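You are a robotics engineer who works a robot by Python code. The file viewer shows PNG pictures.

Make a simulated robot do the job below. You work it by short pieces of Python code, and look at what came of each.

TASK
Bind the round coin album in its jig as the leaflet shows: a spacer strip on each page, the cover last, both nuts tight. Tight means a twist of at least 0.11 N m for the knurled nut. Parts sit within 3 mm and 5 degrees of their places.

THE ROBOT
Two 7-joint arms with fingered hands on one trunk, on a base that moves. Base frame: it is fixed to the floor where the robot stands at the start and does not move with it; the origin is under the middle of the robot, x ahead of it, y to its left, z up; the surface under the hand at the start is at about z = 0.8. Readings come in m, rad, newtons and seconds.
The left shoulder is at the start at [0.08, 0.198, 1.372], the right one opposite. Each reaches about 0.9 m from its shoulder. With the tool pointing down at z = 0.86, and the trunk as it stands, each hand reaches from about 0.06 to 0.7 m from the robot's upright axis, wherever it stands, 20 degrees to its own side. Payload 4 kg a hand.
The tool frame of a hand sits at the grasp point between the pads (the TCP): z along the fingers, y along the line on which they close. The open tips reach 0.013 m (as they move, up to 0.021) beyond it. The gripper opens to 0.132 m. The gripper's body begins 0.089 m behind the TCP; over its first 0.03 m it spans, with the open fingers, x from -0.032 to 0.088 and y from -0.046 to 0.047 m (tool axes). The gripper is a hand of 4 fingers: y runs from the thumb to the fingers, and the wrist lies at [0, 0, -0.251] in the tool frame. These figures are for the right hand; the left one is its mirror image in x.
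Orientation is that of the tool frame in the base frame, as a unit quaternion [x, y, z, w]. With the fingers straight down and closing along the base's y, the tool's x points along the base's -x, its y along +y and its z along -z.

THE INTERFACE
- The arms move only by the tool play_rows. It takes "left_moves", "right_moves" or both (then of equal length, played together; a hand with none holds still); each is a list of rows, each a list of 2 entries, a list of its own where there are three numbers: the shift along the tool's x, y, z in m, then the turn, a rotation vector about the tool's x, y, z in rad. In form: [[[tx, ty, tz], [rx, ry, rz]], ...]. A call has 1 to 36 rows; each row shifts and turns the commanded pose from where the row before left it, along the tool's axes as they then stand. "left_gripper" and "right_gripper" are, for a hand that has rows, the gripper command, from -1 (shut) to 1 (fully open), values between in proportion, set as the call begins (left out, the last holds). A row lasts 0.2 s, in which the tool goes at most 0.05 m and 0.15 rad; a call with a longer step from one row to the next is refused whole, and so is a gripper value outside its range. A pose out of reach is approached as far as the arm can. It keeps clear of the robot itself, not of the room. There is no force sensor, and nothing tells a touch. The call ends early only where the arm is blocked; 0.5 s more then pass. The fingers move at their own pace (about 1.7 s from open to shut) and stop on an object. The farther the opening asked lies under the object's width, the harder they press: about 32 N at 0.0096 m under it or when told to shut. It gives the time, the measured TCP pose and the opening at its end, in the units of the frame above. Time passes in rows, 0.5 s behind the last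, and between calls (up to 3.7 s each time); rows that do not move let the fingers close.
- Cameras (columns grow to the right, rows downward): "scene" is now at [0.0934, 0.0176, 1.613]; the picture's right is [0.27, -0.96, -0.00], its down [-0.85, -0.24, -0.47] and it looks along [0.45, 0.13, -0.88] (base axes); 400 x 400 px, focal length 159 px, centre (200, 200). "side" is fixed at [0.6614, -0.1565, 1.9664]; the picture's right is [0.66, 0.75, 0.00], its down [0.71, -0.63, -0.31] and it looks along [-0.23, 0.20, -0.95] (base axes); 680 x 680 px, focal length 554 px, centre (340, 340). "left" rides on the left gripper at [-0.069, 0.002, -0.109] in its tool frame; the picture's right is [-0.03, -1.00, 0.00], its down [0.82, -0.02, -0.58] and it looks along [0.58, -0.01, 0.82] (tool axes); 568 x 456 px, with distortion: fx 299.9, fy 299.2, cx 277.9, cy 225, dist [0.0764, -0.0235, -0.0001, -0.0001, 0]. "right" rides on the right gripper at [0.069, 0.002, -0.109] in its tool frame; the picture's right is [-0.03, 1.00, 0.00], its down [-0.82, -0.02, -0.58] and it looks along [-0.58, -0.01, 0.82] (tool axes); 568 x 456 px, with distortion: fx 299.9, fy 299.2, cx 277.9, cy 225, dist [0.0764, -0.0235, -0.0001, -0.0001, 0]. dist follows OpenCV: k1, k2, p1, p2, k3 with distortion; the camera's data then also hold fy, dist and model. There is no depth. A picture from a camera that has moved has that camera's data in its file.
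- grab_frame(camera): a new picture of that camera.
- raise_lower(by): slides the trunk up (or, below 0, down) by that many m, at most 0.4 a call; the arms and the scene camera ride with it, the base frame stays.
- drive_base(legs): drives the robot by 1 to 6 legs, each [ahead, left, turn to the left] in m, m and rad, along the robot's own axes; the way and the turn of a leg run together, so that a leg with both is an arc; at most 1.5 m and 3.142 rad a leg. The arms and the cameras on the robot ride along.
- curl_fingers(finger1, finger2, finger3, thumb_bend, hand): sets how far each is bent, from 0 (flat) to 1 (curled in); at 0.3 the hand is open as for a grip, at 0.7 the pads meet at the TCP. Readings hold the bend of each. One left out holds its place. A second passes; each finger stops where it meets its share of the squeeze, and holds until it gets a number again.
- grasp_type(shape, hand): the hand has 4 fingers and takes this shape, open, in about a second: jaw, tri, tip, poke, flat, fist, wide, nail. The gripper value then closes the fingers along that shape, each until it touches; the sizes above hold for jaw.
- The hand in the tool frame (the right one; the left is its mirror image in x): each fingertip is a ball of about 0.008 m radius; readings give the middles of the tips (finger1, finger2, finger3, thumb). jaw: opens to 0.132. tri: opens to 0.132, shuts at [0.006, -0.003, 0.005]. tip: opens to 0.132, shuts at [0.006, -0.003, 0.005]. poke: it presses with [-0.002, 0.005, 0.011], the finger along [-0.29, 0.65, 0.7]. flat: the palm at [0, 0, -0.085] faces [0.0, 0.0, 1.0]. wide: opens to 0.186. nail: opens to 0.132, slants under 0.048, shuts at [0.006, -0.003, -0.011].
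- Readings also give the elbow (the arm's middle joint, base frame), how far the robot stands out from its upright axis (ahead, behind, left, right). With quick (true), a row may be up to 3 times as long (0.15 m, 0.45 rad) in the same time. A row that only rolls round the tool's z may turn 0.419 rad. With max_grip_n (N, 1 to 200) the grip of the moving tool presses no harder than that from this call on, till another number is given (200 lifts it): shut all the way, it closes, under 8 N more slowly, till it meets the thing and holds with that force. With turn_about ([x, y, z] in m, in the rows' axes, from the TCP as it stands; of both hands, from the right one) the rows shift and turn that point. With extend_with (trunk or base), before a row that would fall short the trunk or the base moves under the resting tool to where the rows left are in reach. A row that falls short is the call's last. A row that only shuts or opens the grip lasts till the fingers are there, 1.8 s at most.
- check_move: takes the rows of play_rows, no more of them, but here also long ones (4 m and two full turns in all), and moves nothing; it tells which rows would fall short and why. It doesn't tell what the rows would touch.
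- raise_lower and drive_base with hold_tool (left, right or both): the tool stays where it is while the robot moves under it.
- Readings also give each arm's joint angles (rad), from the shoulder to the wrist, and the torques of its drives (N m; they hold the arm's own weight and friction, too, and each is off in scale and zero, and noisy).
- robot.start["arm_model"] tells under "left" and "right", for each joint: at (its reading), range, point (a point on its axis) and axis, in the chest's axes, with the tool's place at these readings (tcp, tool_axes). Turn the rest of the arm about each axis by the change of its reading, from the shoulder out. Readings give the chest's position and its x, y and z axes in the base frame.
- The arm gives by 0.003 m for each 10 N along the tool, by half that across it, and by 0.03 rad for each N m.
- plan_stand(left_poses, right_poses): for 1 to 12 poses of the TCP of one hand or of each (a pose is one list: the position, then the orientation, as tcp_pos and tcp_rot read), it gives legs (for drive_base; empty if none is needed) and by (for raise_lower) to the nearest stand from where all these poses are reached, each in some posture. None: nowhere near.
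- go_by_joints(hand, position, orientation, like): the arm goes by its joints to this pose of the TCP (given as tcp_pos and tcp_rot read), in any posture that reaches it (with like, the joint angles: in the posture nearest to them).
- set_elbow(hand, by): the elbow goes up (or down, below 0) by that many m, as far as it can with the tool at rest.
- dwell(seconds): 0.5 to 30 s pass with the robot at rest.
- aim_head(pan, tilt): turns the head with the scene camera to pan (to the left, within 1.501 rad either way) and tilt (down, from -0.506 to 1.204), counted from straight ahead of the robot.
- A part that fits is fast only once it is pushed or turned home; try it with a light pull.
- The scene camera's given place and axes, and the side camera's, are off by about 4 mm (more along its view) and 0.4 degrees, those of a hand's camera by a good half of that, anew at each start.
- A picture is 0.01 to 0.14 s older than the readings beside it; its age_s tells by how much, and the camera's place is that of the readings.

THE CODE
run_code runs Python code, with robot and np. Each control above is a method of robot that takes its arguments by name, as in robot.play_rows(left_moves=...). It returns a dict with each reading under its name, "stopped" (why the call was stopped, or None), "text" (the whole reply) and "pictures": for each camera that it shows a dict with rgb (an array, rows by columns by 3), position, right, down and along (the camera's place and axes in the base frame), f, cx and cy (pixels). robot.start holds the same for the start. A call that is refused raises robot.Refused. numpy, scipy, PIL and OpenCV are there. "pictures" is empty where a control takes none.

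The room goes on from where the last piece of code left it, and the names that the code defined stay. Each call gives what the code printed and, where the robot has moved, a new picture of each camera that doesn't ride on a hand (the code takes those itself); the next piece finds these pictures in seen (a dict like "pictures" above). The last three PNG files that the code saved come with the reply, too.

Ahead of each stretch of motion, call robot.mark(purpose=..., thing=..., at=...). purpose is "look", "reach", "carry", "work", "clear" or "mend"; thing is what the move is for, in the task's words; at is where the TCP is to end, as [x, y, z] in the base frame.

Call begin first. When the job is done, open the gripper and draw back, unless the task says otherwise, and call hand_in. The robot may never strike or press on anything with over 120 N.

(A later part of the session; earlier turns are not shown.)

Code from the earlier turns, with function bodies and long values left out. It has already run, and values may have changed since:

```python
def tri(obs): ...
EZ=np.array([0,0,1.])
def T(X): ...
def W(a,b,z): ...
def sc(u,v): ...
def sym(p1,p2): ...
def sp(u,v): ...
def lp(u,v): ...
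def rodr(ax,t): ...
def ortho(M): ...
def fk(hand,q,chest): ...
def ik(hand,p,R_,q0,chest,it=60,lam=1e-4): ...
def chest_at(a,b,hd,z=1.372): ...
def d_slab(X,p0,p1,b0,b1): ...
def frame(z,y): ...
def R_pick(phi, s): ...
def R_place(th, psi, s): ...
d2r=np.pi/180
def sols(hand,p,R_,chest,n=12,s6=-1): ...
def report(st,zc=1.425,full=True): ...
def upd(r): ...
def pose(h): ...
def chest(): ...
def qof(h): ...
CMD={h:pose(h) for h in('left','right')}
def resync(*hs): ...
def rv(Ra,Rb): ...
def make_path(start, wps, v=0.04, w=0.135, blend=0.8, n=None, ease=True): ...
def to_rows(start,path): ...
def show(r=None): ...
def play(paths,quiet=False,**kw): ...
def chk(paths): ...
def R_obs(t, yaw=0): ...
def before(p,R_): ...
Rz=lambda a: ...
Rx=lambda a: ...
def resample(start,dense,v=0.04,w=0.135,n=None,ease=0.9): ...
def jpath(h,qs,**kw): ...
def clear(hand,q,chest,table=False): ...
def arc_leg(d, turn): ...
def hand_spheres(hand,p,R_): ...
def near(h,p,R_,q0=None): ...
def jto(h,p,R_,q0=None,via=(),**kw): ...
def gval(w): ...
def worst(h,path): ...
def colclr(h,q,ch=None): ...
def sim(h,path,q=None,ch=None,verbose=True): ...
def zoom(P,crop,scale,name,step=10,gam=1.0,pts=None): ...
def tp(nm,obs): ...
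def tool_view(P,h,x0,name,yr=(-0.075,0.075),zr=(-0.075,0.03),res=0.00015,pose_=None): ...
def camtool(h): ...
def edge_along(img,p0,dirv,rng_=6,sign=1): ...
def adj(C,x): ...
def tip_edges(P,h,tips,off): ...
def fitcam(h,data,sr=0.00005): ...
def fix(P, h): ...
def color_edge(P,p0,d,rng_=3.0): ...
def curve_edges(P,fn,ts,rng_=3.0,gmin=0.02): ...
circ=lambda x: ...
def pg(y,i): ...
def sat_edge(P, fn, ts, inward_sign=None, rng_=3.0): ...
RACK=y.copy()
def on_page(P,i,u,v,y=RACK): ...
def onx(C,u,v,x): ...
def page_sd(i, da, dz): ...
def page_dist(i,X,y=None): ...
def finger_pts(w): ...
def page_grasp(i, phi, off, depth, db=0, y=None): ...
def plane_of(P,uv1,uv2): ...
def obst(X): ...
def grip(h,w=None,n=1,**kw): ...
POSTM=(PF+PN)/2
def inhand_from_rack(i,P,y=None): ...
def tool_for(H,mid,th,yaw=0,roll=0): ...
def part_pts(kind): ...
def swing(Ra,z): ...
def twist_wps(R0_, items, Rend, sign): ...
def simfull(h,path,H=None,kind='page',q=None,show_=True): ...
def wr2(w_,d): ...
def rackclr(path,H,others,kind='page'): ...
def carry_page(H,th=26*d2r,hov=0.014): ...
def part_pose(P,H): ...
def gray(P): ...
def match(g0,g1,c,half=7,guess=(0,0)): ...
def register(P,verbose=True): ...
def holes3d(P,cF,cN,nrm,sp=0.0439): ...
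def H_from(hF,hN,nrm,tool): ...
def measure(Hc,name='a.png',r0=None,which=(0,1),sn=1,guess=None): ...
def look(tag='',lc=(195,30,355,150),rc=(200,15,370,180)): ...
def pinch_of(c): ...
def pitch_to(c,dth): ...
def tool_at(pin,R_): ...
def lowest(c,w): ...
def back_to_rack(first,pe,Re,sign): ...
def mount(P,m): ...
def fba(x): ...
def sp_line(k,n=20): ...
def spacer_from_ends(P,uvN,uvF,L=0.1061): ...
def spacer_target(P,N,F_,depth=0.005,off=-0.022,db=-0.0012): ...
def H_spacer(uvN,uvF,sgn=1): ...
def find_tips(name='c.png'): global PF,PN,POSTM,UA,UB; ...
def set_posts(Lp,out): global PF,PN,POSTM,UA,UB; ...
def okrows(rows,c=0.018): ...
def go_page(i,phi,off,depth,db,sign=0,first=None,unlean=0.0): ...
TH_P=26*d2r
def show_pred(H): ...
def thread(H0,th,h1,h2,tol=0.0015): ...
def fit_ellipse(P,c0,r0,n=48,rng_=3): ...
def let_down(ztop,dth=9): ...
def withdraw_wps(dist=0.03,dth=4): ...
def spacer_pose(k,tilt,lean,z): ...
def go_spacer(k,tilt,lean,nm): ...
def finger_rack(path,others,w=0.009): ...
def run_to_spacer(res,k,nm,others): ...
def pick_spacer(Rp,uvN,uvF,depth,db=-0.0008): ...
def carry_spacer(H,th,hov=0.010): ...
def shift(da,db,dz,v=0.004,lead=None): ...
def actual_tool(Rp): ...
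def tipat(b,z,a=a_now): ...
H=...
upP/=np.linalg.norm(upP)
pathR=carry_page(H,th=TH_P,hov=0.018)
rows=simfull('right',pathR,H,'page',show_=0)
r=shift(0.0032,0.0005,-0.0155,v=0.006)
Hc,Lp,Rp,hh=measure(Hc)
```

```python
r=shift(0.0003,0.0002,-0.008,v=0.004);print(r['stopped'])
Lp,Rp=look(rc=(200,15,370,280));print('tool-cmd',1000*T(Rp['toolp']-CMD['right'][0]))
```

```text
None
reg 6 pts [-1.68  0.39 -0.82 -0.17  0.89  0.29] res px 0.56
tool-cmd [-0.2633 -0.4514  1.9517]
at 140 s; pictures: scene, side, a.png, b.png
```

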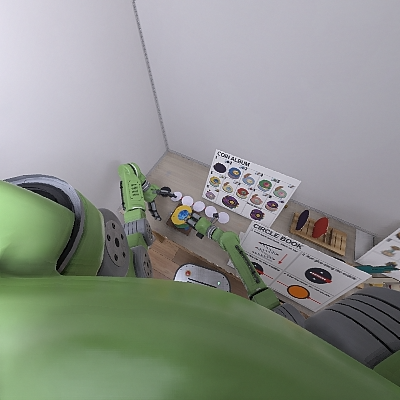

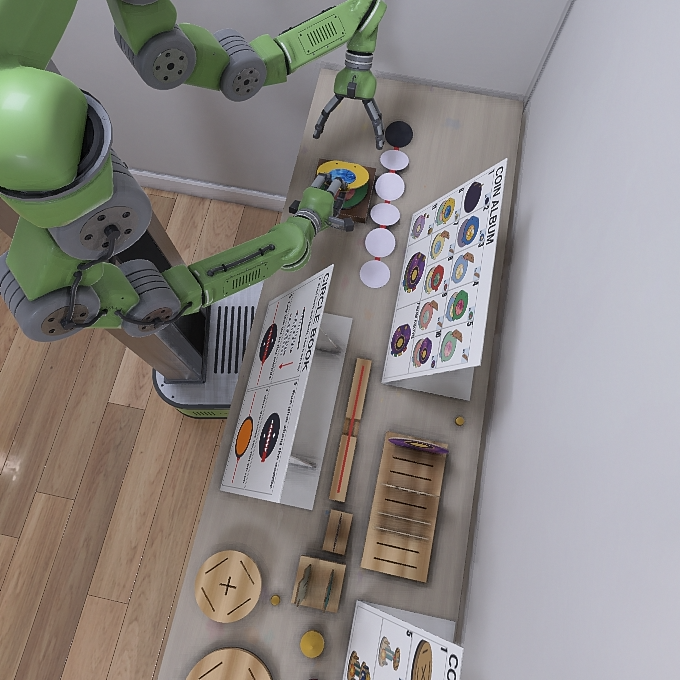

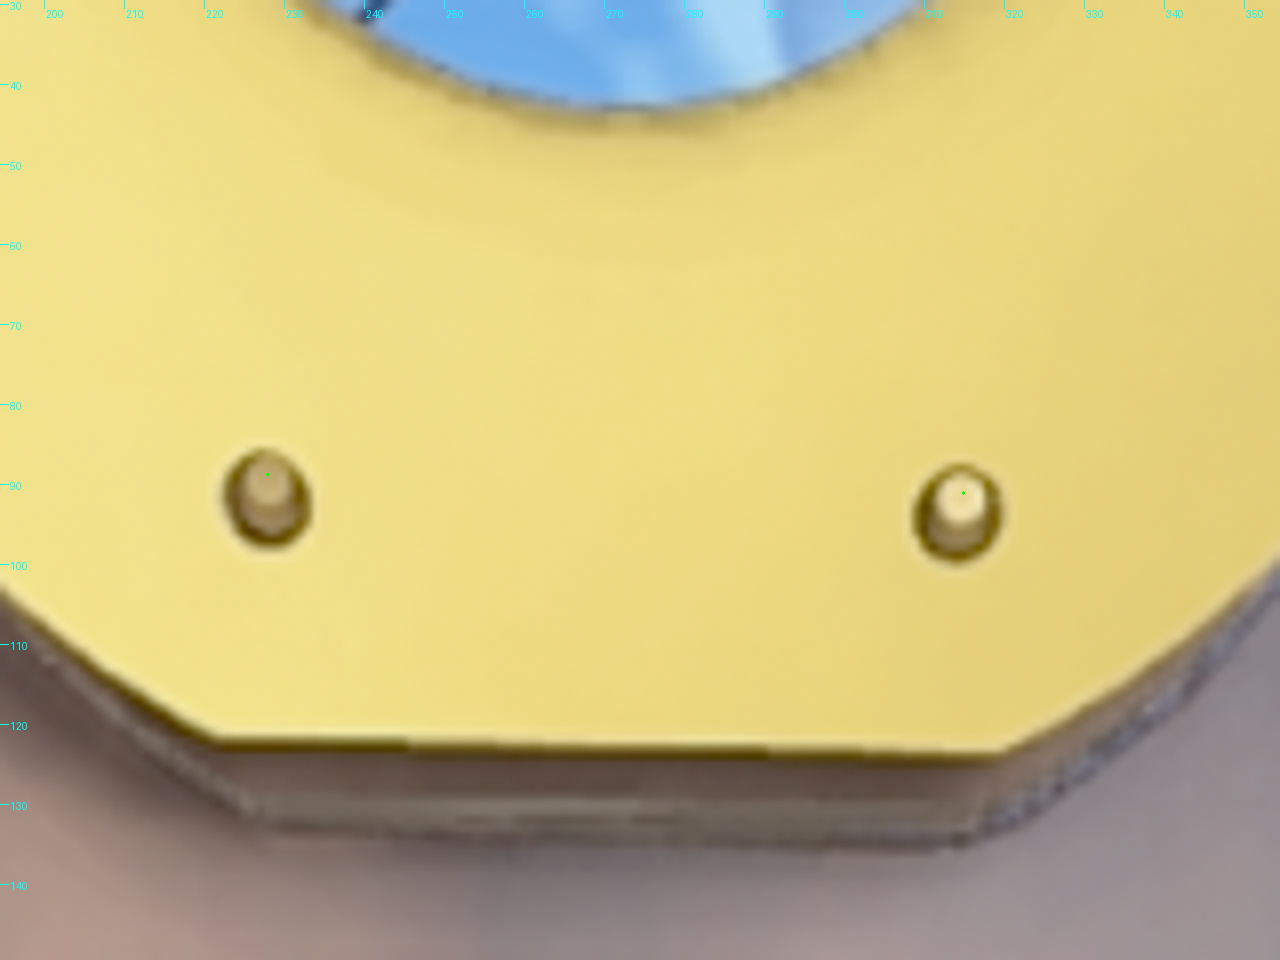

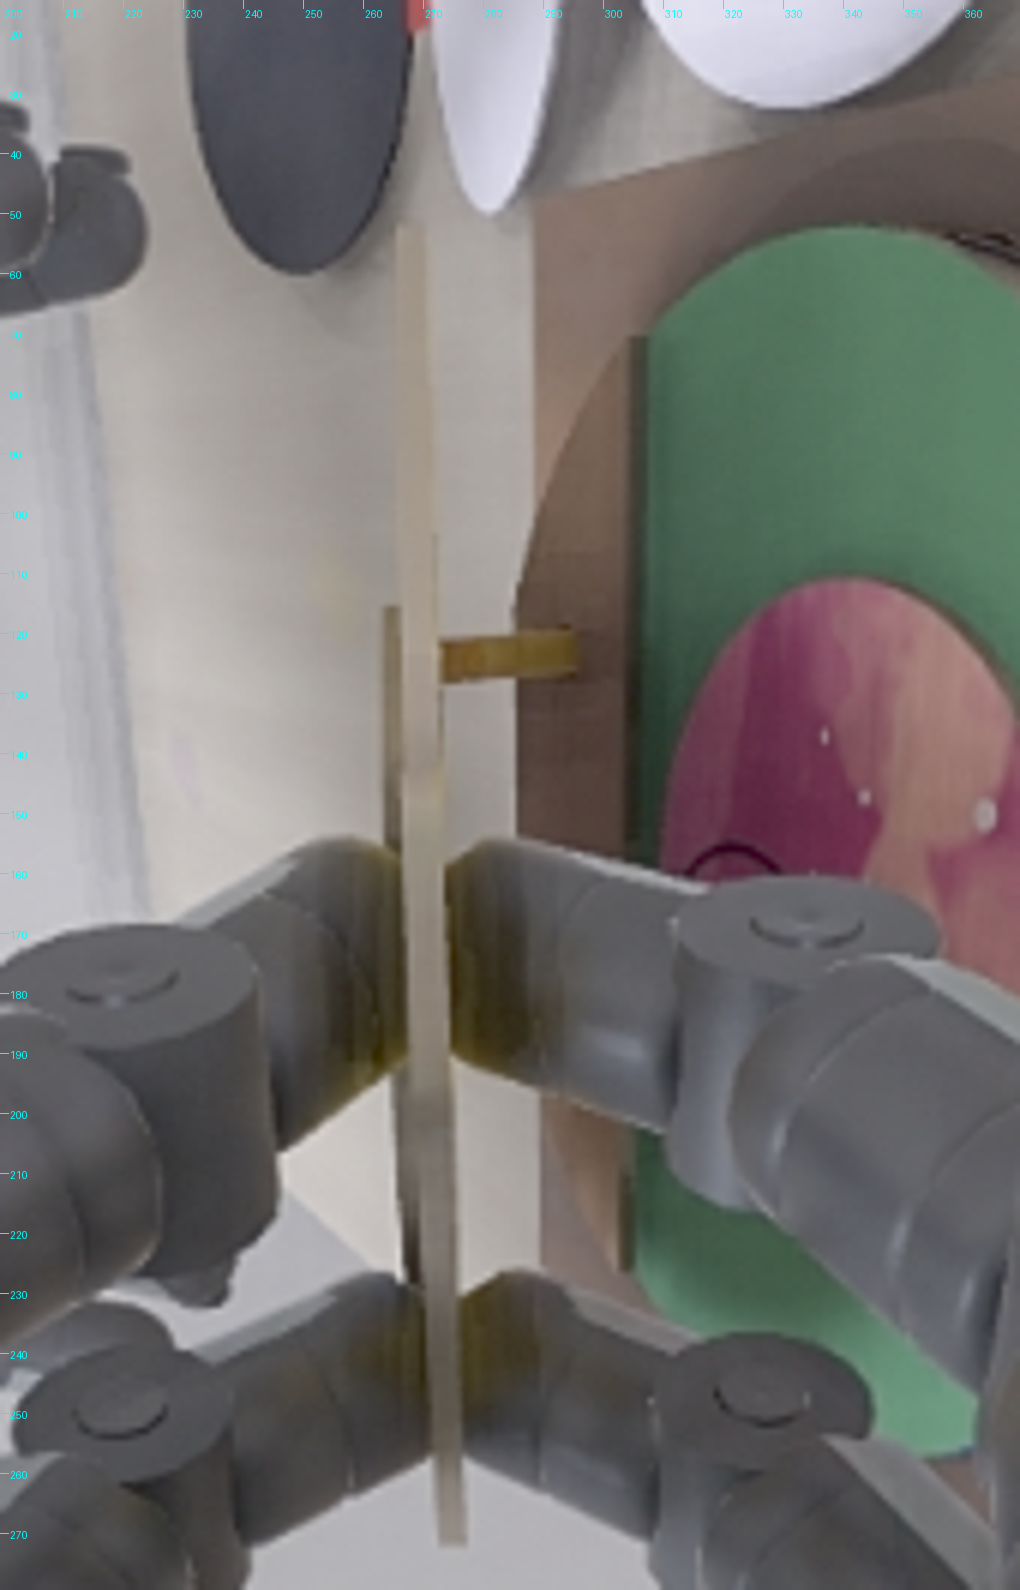

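```python
robot.mark(purpose='clear',thing='yellow page',at=[float(x) for x in CMD['right'][0]-EZ*0.04])
r=let_down(0.8345)
Lp,Rp=look(lc=(150,0,400,170),rc=(170,15,400,280))
```

```text
sink -0.02838317312264249
rows 10 min clr (0.02, 'circ', 31) part 9 col 0.061 e 0.0000 dq 0.06
left tab [0.2845 0.3116 0.8807] err mm [-0.8  1.2 -1. ] mrad [-1. -0.  1.] w 0.1323 q [ 0.6  -0.08  0.69  0.95  2.51  2.6   1.36] clr (0.078, 'wallL', 31)
right tab [0.2829 0.1633 0.8652] err mm [-0.8  0.7  0.7] mrad [ 1. -5. -3.] w 0.0145 q [-0.68 -0.78  1.23  0.73  1.14 -0.51  1.9 ] clr (0.033, 'circ', 31)
t 143.0 chest [-0.041  -0.0585  1.4138]
reg 6 pts [-1.31  0.16 -0.83  0.11  2.13  0.56] res px 0.27
at 143 s; pictures: scene, side, a.png, b.png
```

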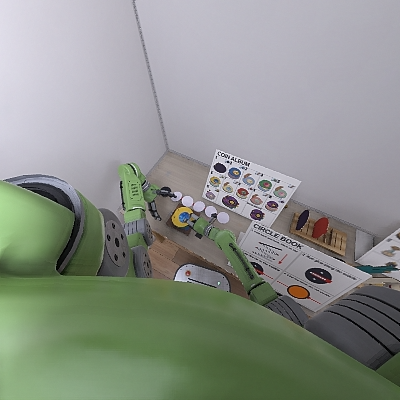

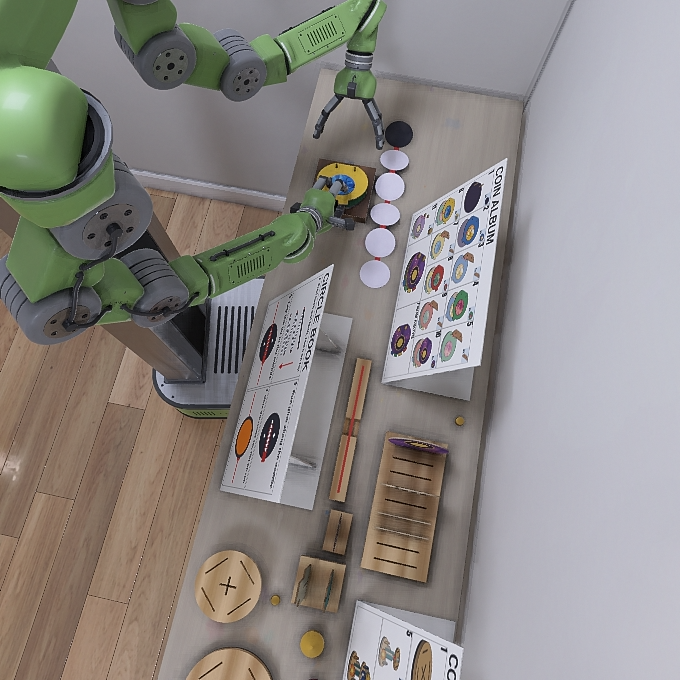

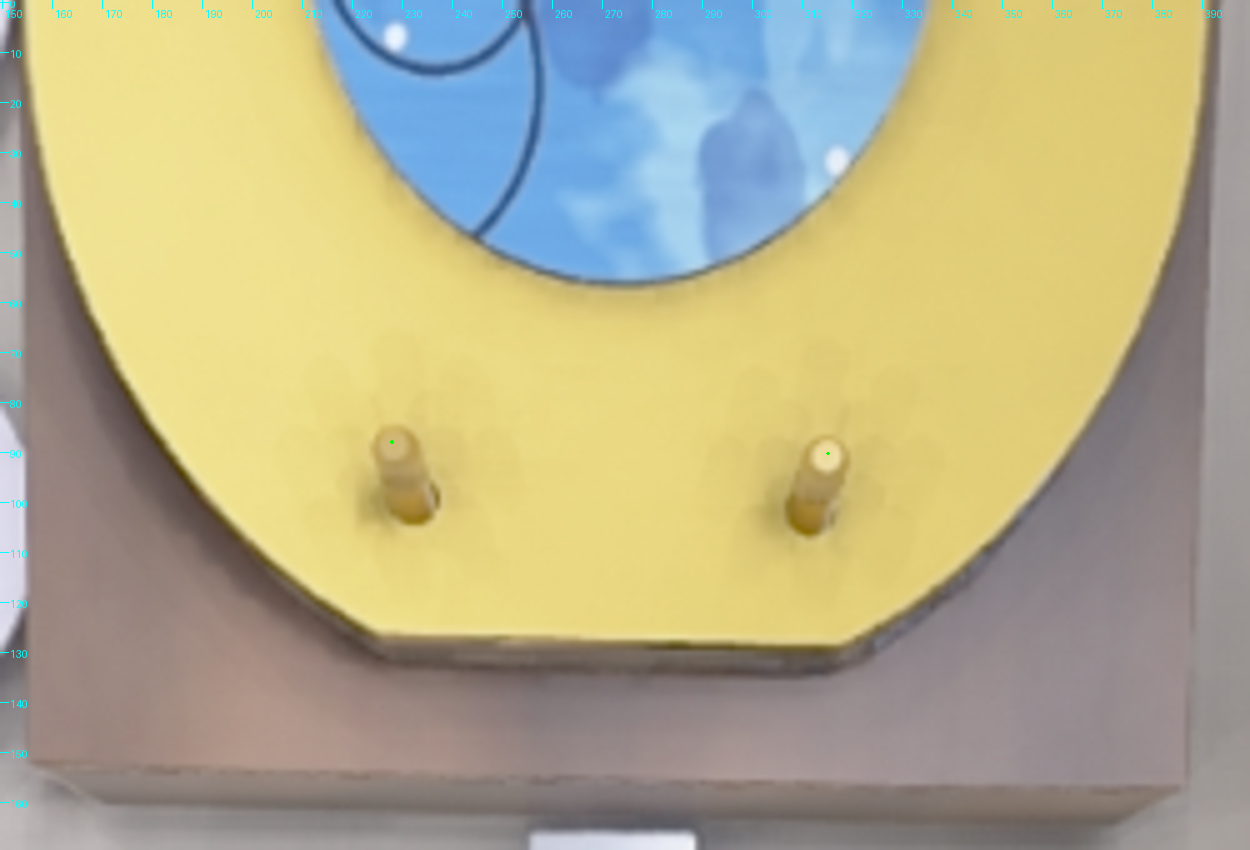

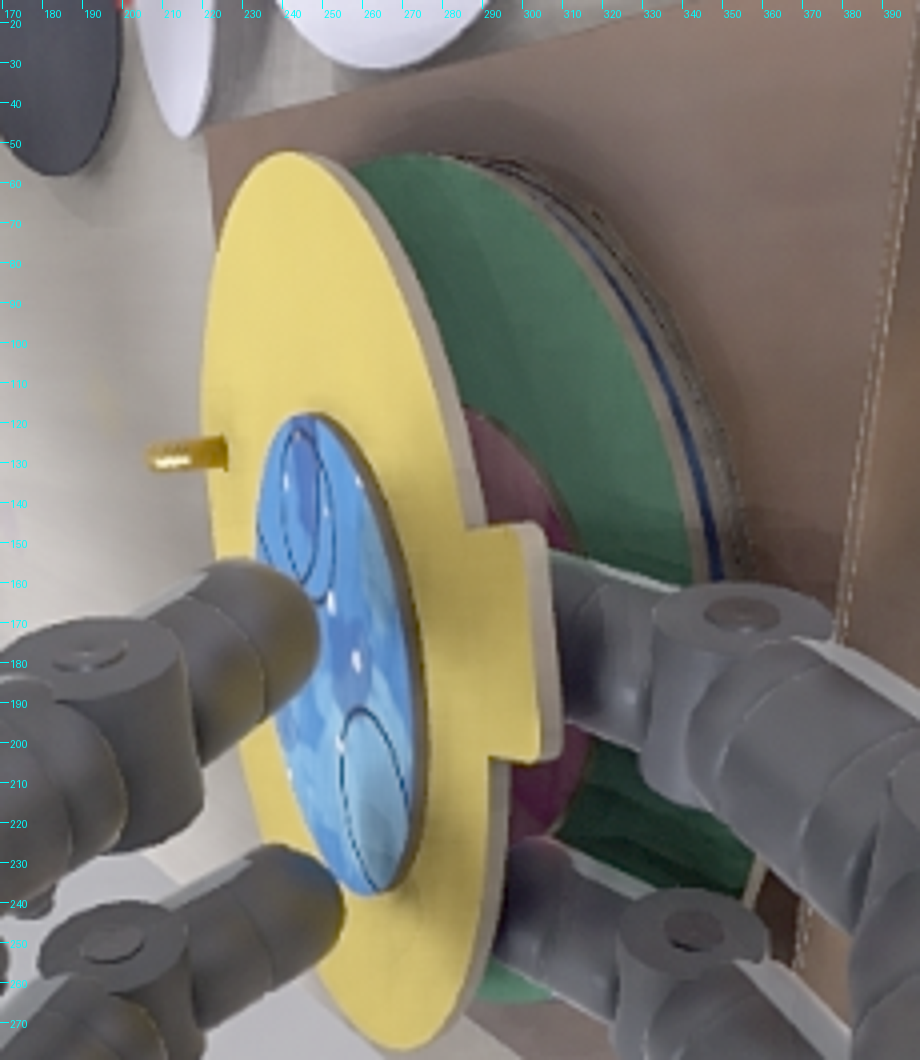

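```python
withdraw_wps.__defaults__=(0.033,4)
RACK[3]=-0.3585;RACK[8]=0.01
res=go_spacer(2,0.025,0.025,'spacer strip')
if res: print(finger_rack(res[0],[0,3]))
```

```text
rows 38 min clr (0.028, 'circ', 26) part 9 col 0.016 e 0.0001 dq 0.23
[ 0.77  0.67  0.03  0.7   0.48 -1.63 -1.63]
every row is in reach
right fingertips at the last pose, as now bent (base frame): [[0.721, -0.1, 0.834], [0.751, -0.08, 0.834], [0.769, -0.105, 0.835], [0.739, -0.127, 0.835]]
0.0235
at 143 s; pictures: scene, side
```

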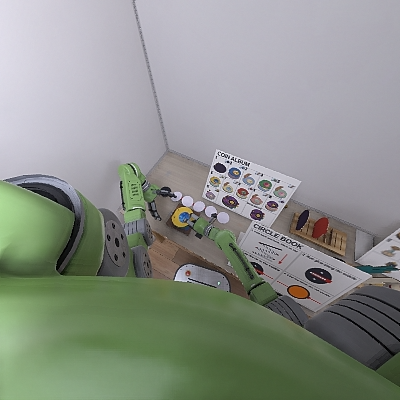

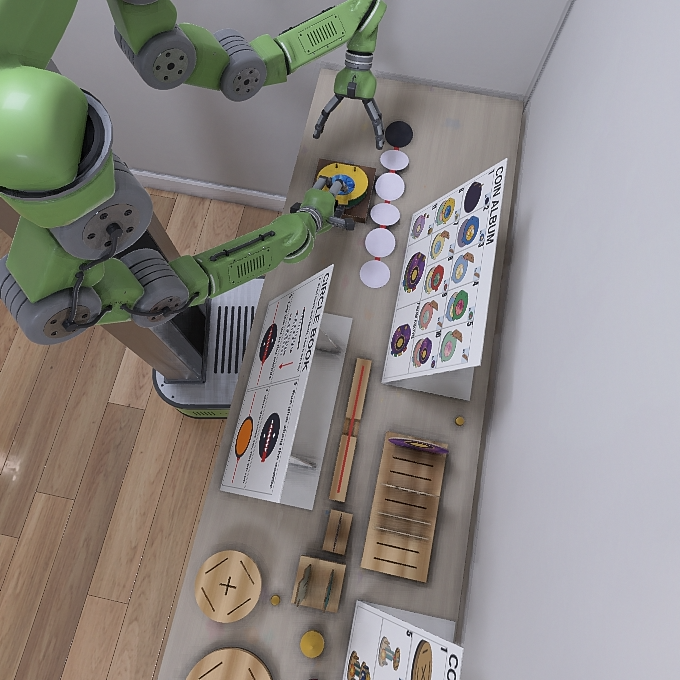

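```python
Rp,Lp=run_to_spacer(res,2,'spacer strip',[0,3]);show()
```

```text
fingers to pages 0.0235
left tab [0.2851 0.3094 0.8812] err mm [-0.2 -1.  -0.5] mrad [-1. -0.  1.] w 0.1323 q [ 0.6  -0.1   0.74  0.9   2.53  2.57  1.37] clr (0.079, 'wallL', 31)
right tab [ 0.5351 -0.5316  0.8528] err mm [ 1.  -2.   1.8] mrad [-5.  2. -1.] w 0.0079 q [ 0.78  0.57  0.26  0.58  0.49 -1.66 -1.62] clr (0.038, 'circ', 26)
t 151.4 chest [-0.0401 -0.0598  1.413 ]
tool-cmd [ 0.4781 -1.4096  0.3175]
reg 6 pts [0.02 1.01 0.32 0.55 0.29 1.77] res px 0.43
left tab [0.2851 0.3094 0.8812] err mm [-0.2 -1.  -0.5] mrad [-1. -0.  1.] w 0.1323 q [ 0.6  -0.1   0.74  0.9   2.53  2.57  1.37] clr (0.079, 'wallL', 31)
right tab [ 0.5351 -0.5316  0.8528] err mm [ 1.  -2.   1.8] mrad [-5.  2. -1.] w 0.0079 q [ 0.78  0.57  0.26  0.58  0.49 -1.66 -1.62] clr (0.038, 'circ', 26)
t 151.4 chest [-0.0401 -0.0598  1.413 ]
at 151 s; pictures: scene, side, b.png, c.png, a.png
```

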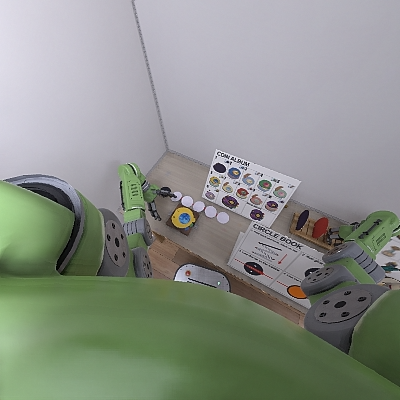

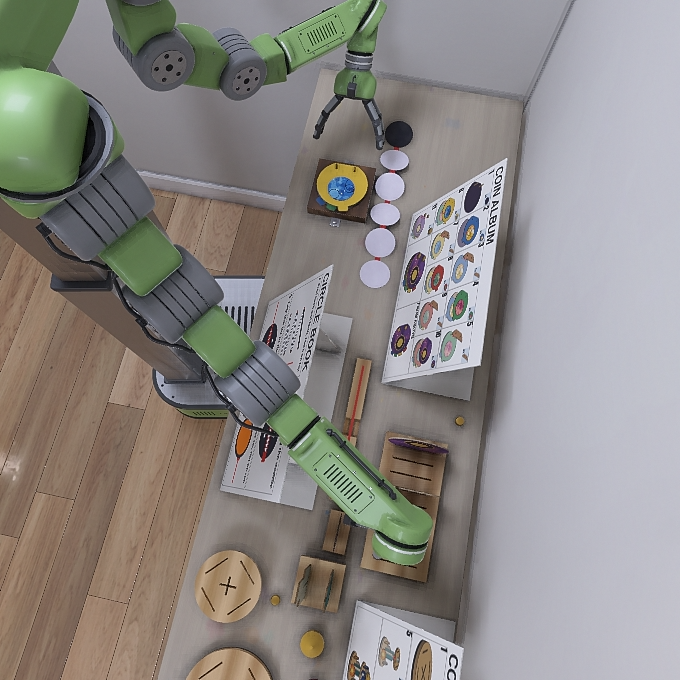

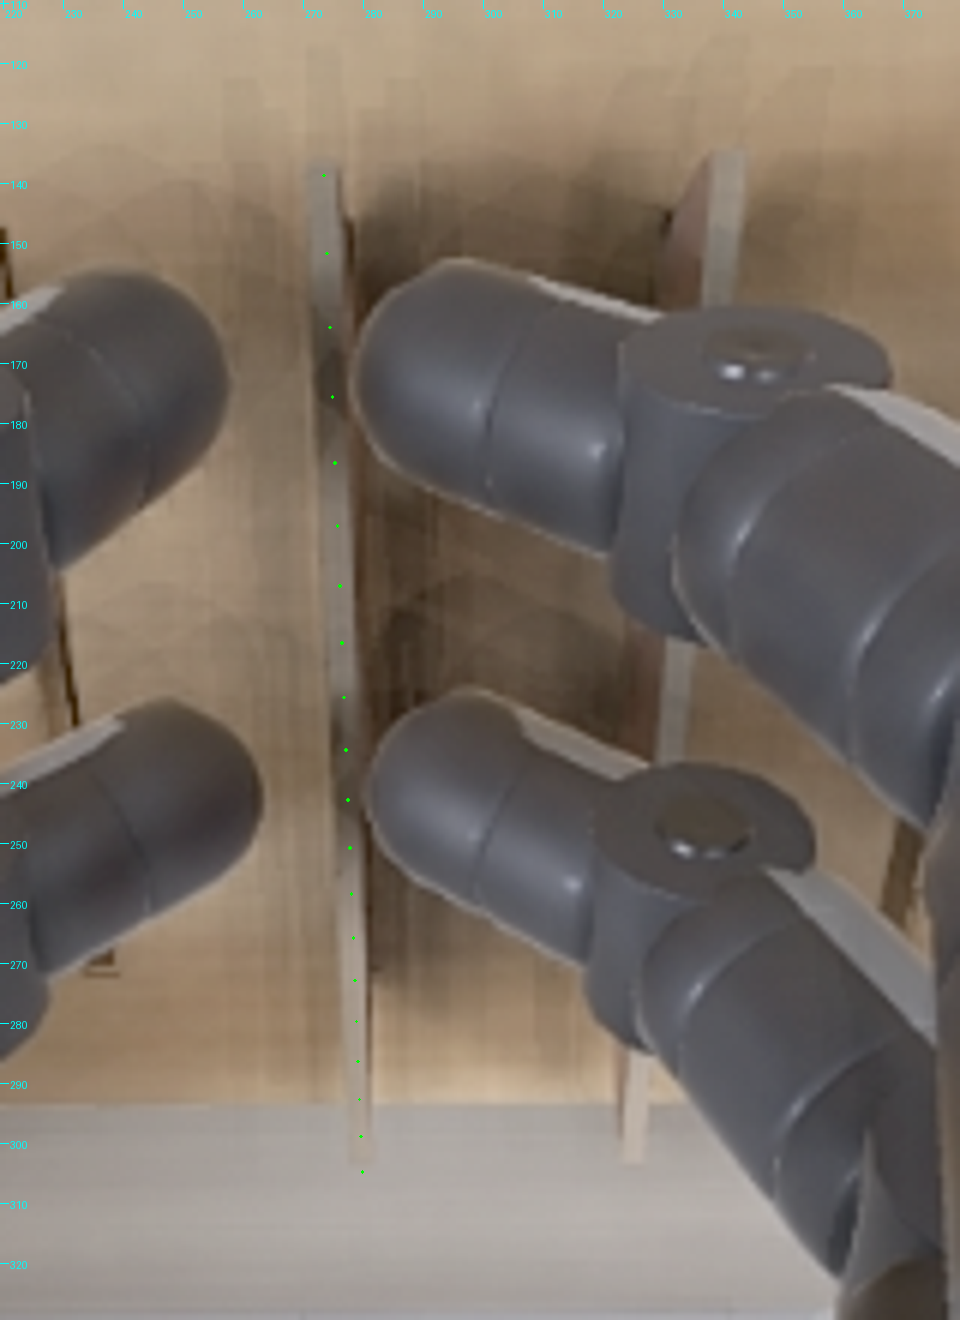

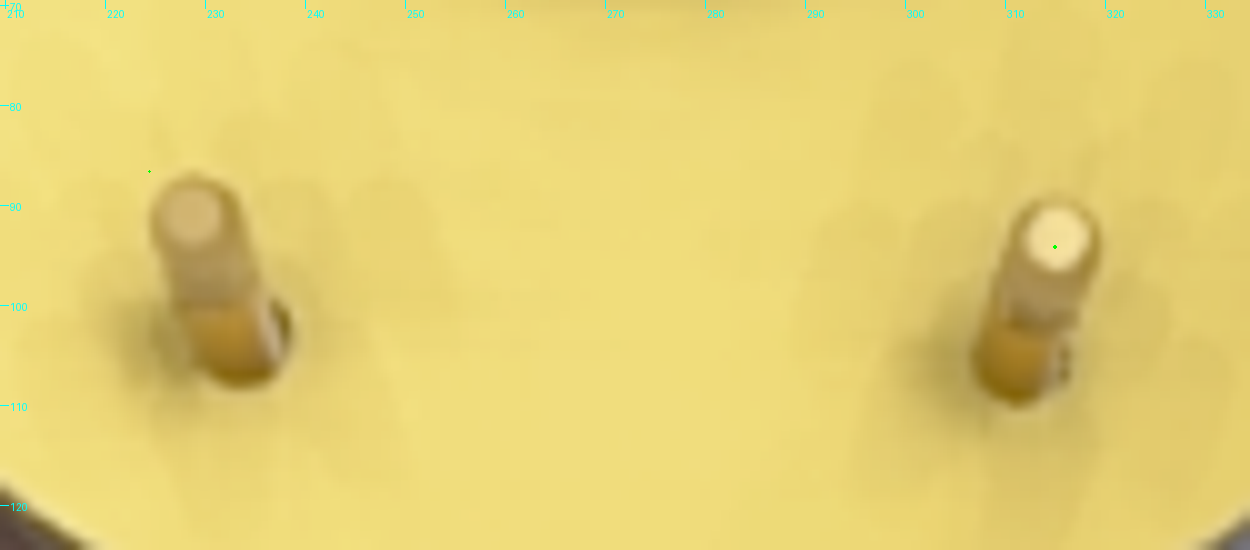

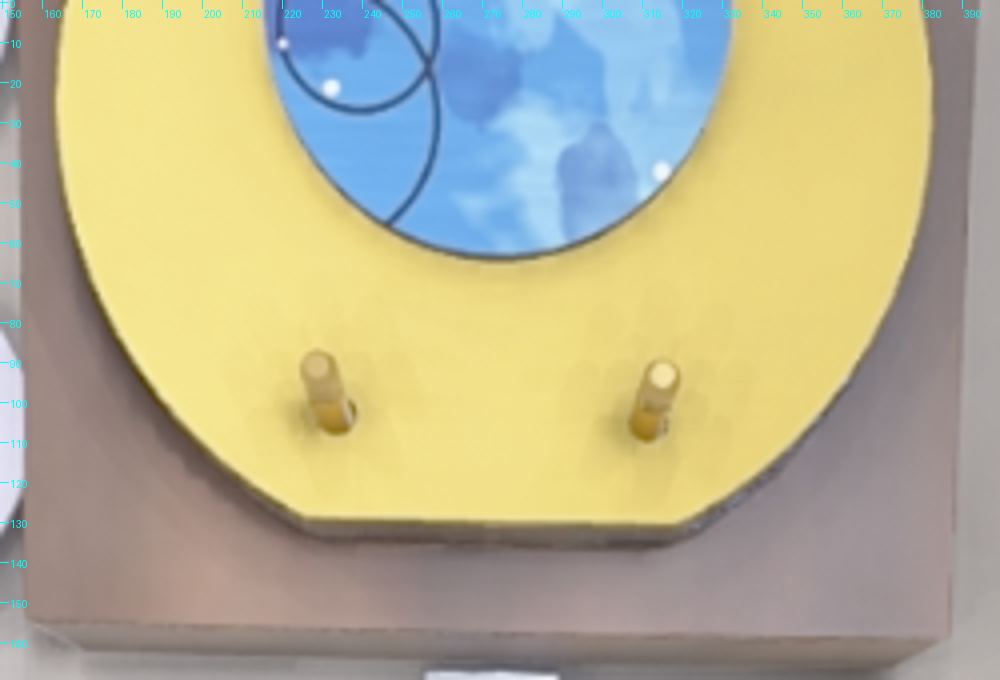

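```python
set_posts(Lp,[(228.6,90.9),(315.2,93.2)])
HS=pick_spacer(Rp,(273.3,136.0),(279.7,303.6),0.0045)
print(HS)
TH_S=36*d2r
pathR=carry_spacer(HS,TH_S,0.008);rows=simfull('right',pathR,HS,'spacer',show_=0);print('rack',rackclr(pathR,HS,[0,3],'spacer'),finger_rack(pathR,[0,3],0.003),okrows(rows));r=chk({'right':pathR})
```

```text
posts moved mm [-0.08  0.13  0.  ] [0.01 0.1  0.  ] sp 0.043662702283509984
ends [ 0.503  -0.5282  0.8388] [ 0.6091 -0.5297  0.8388] in tool mm [31.9265  2.495  11.721 ] [-74.1436   2.8137  14.22  ]
shift mm [ -0.6785   1.6408 -12.0245]
right width 0.0002 tips [[0.0184, 0.0068, 0.0035], [-0.0185, 0.0068, 0.0048], [-0.018, -0.0053, 0.0043], [0.0194, -0.0059, 0.0039]] stopped None
(array([-0.0218,  0.0015,  0.0142]), array([[-0.9997,  0.0236,  0.    ],
       [ 0.    , -0.    ,  1.    ],
       [ 0.0236,  0.9997,  0.    ]]))
rows 28 min clr (0.033, 'circ', 26) part 0.03 col 0.013 e 0.0002 dq 0.20
rack 0.0466 0.0252 True
every row is in reach
right fingertips at the last pose, as now bent (base frame): [[0.049, 0.344, 0.875], [0.078, 0.366, 0.875], [0.083, 0.359, 0.865], [0.053, 0.337, 0.864]]
at 154 s; pictures: scene, side, c.png
```

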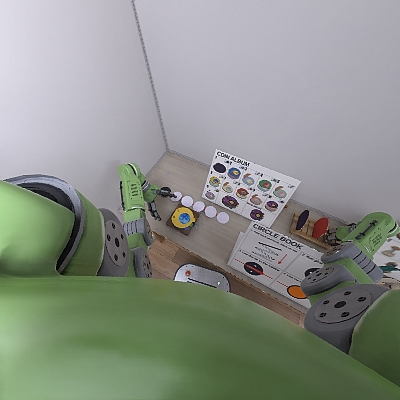

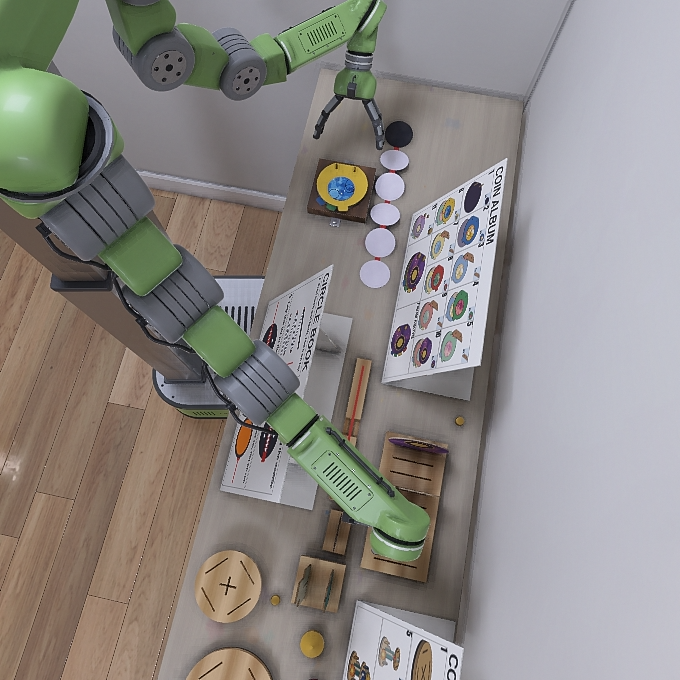

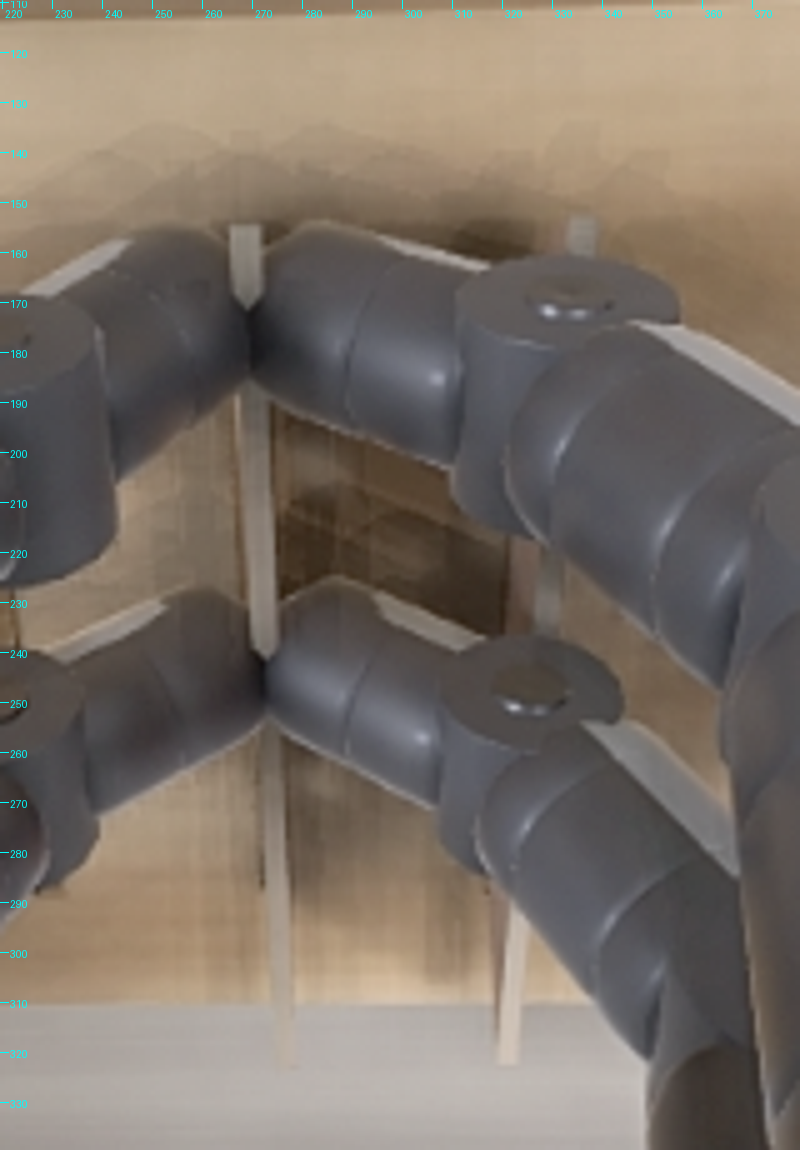

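```python
robot.mark(purpose='carry',thing='spacer strip',at=[float(x) for x in tool_for(HS,POSTM-EZ*0.003,TH_S)[0]])
r=play({'right':pathR})
Hc,Lp,Rp,hh=measure(HS)
zoom(Rp,(160,100,380,340),4,'b.png',gam=0.6)
```

```text
left tab [0.2849 0.311  0.8815] err mm [-0.4  0.6 -0.2] mrad [-2. -0. -1.] w 0.1323 q [ 0.6  -0.06  0.65  0.98  2.51  2.6   1.36] clr (0.079, 'wallL', 31)
right tab [0.2619 0.2375 0.8715] err mm [-3.5 -0.6  0.7] mrad [ 5. -2.  2.] w 0.0002 q [-0.78 -0.39  0.81  0.93  0.98 -0.74 -0.86] clr (0.071, 'circ', 29)
t 161.0 chest [-0.0414 -0.059   1.4179]
reg 6 pts [-1.79  0.34  0.61 -0.17  2.19 -0.39] res px 0.37
hole [227.59  80.57] [ 11.8  13.7 151.4] pred [224.8  80.5]
hole [320.36  83.66] [11.3 13.  26.9] pred [317.3  82.8]
holes - tips mm [-1.31  0.45  9.01] [-1.55  0.72  8.8 ] off tool plane mm 2.35
at 161 s; pictures: scene, side, a.png, b.png
```

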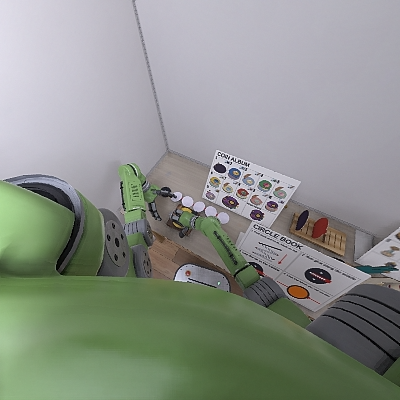

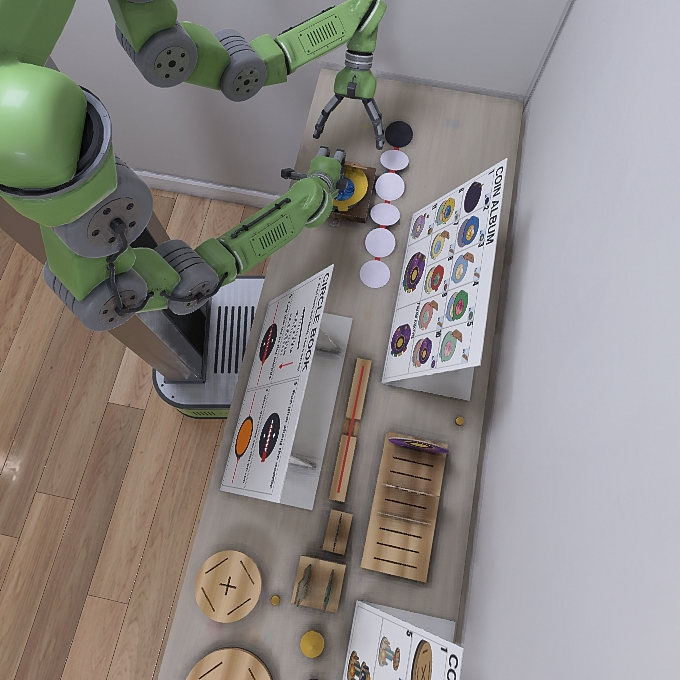

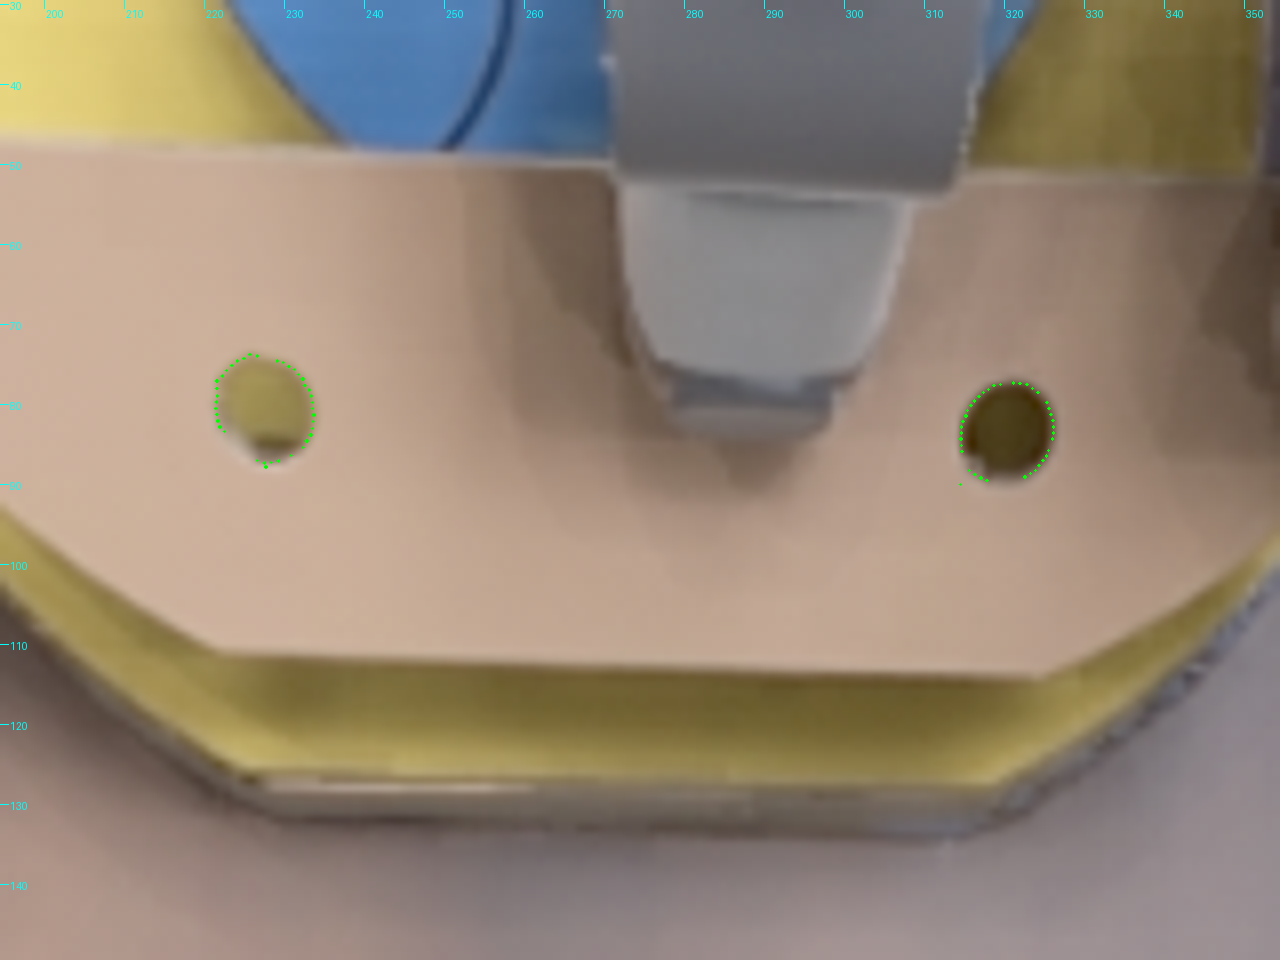

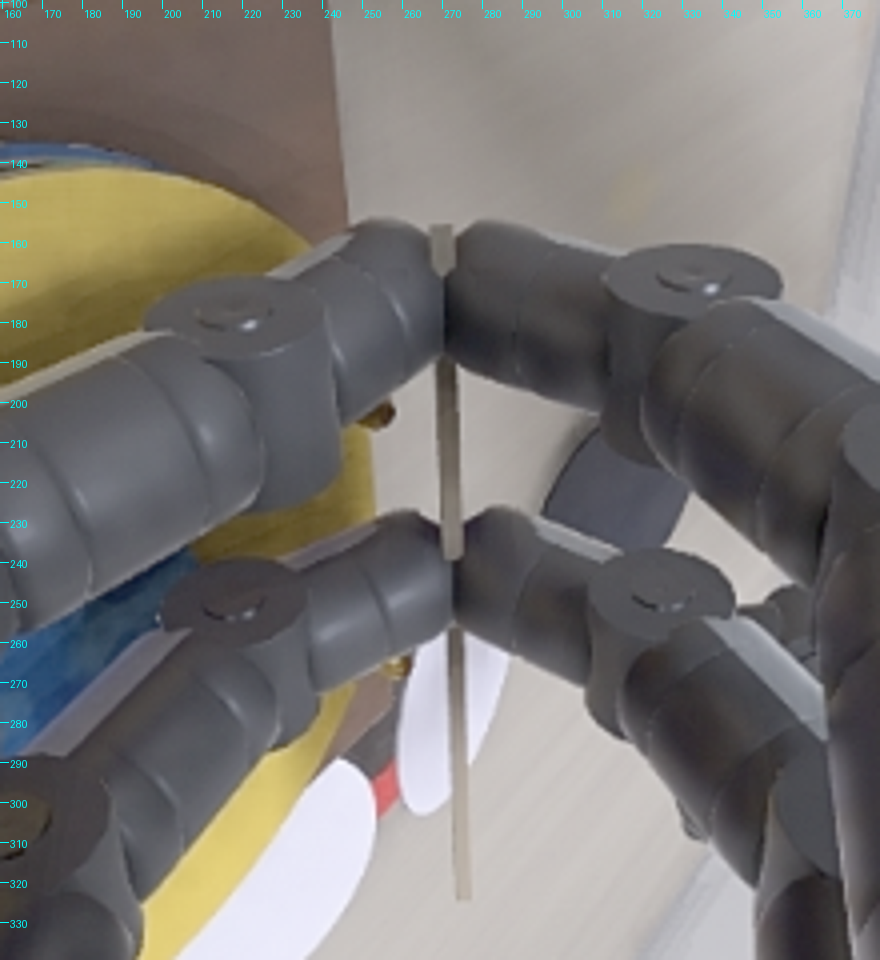

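```python
r=shift(0.0011,-0.0001,-0.0058,v=0.004);print(r['stopped'])
Hc,Lp,Rp,hh=measure(Hc)
zoom(Rp,(160,100,380,340),4,'b.png',gam=0.6);print('tool-cmd',1000*T(Rp['toolp']-CMD['right'][0]))
```

```text
None
reg 6 pts [-1.87  0.36  0.61 -0.17  1.75  0.08] res px 0.22
hole [224.73  83.88] [ 11.1  13.1 142.5] pred [227.3  85.8]
hole [314.11  87.26] [11.  12.7 14.2] pred [316.6  88.8]
holes - tips mm [ 1.02 -0.36  3.59] [0.79 0.02 3.3 ] off tool plane mm 2.41
tool-cmd [-1.7719  1.4155 -0.872 ]
at 162 s; pictures: scene, side, a.png, b.png
```

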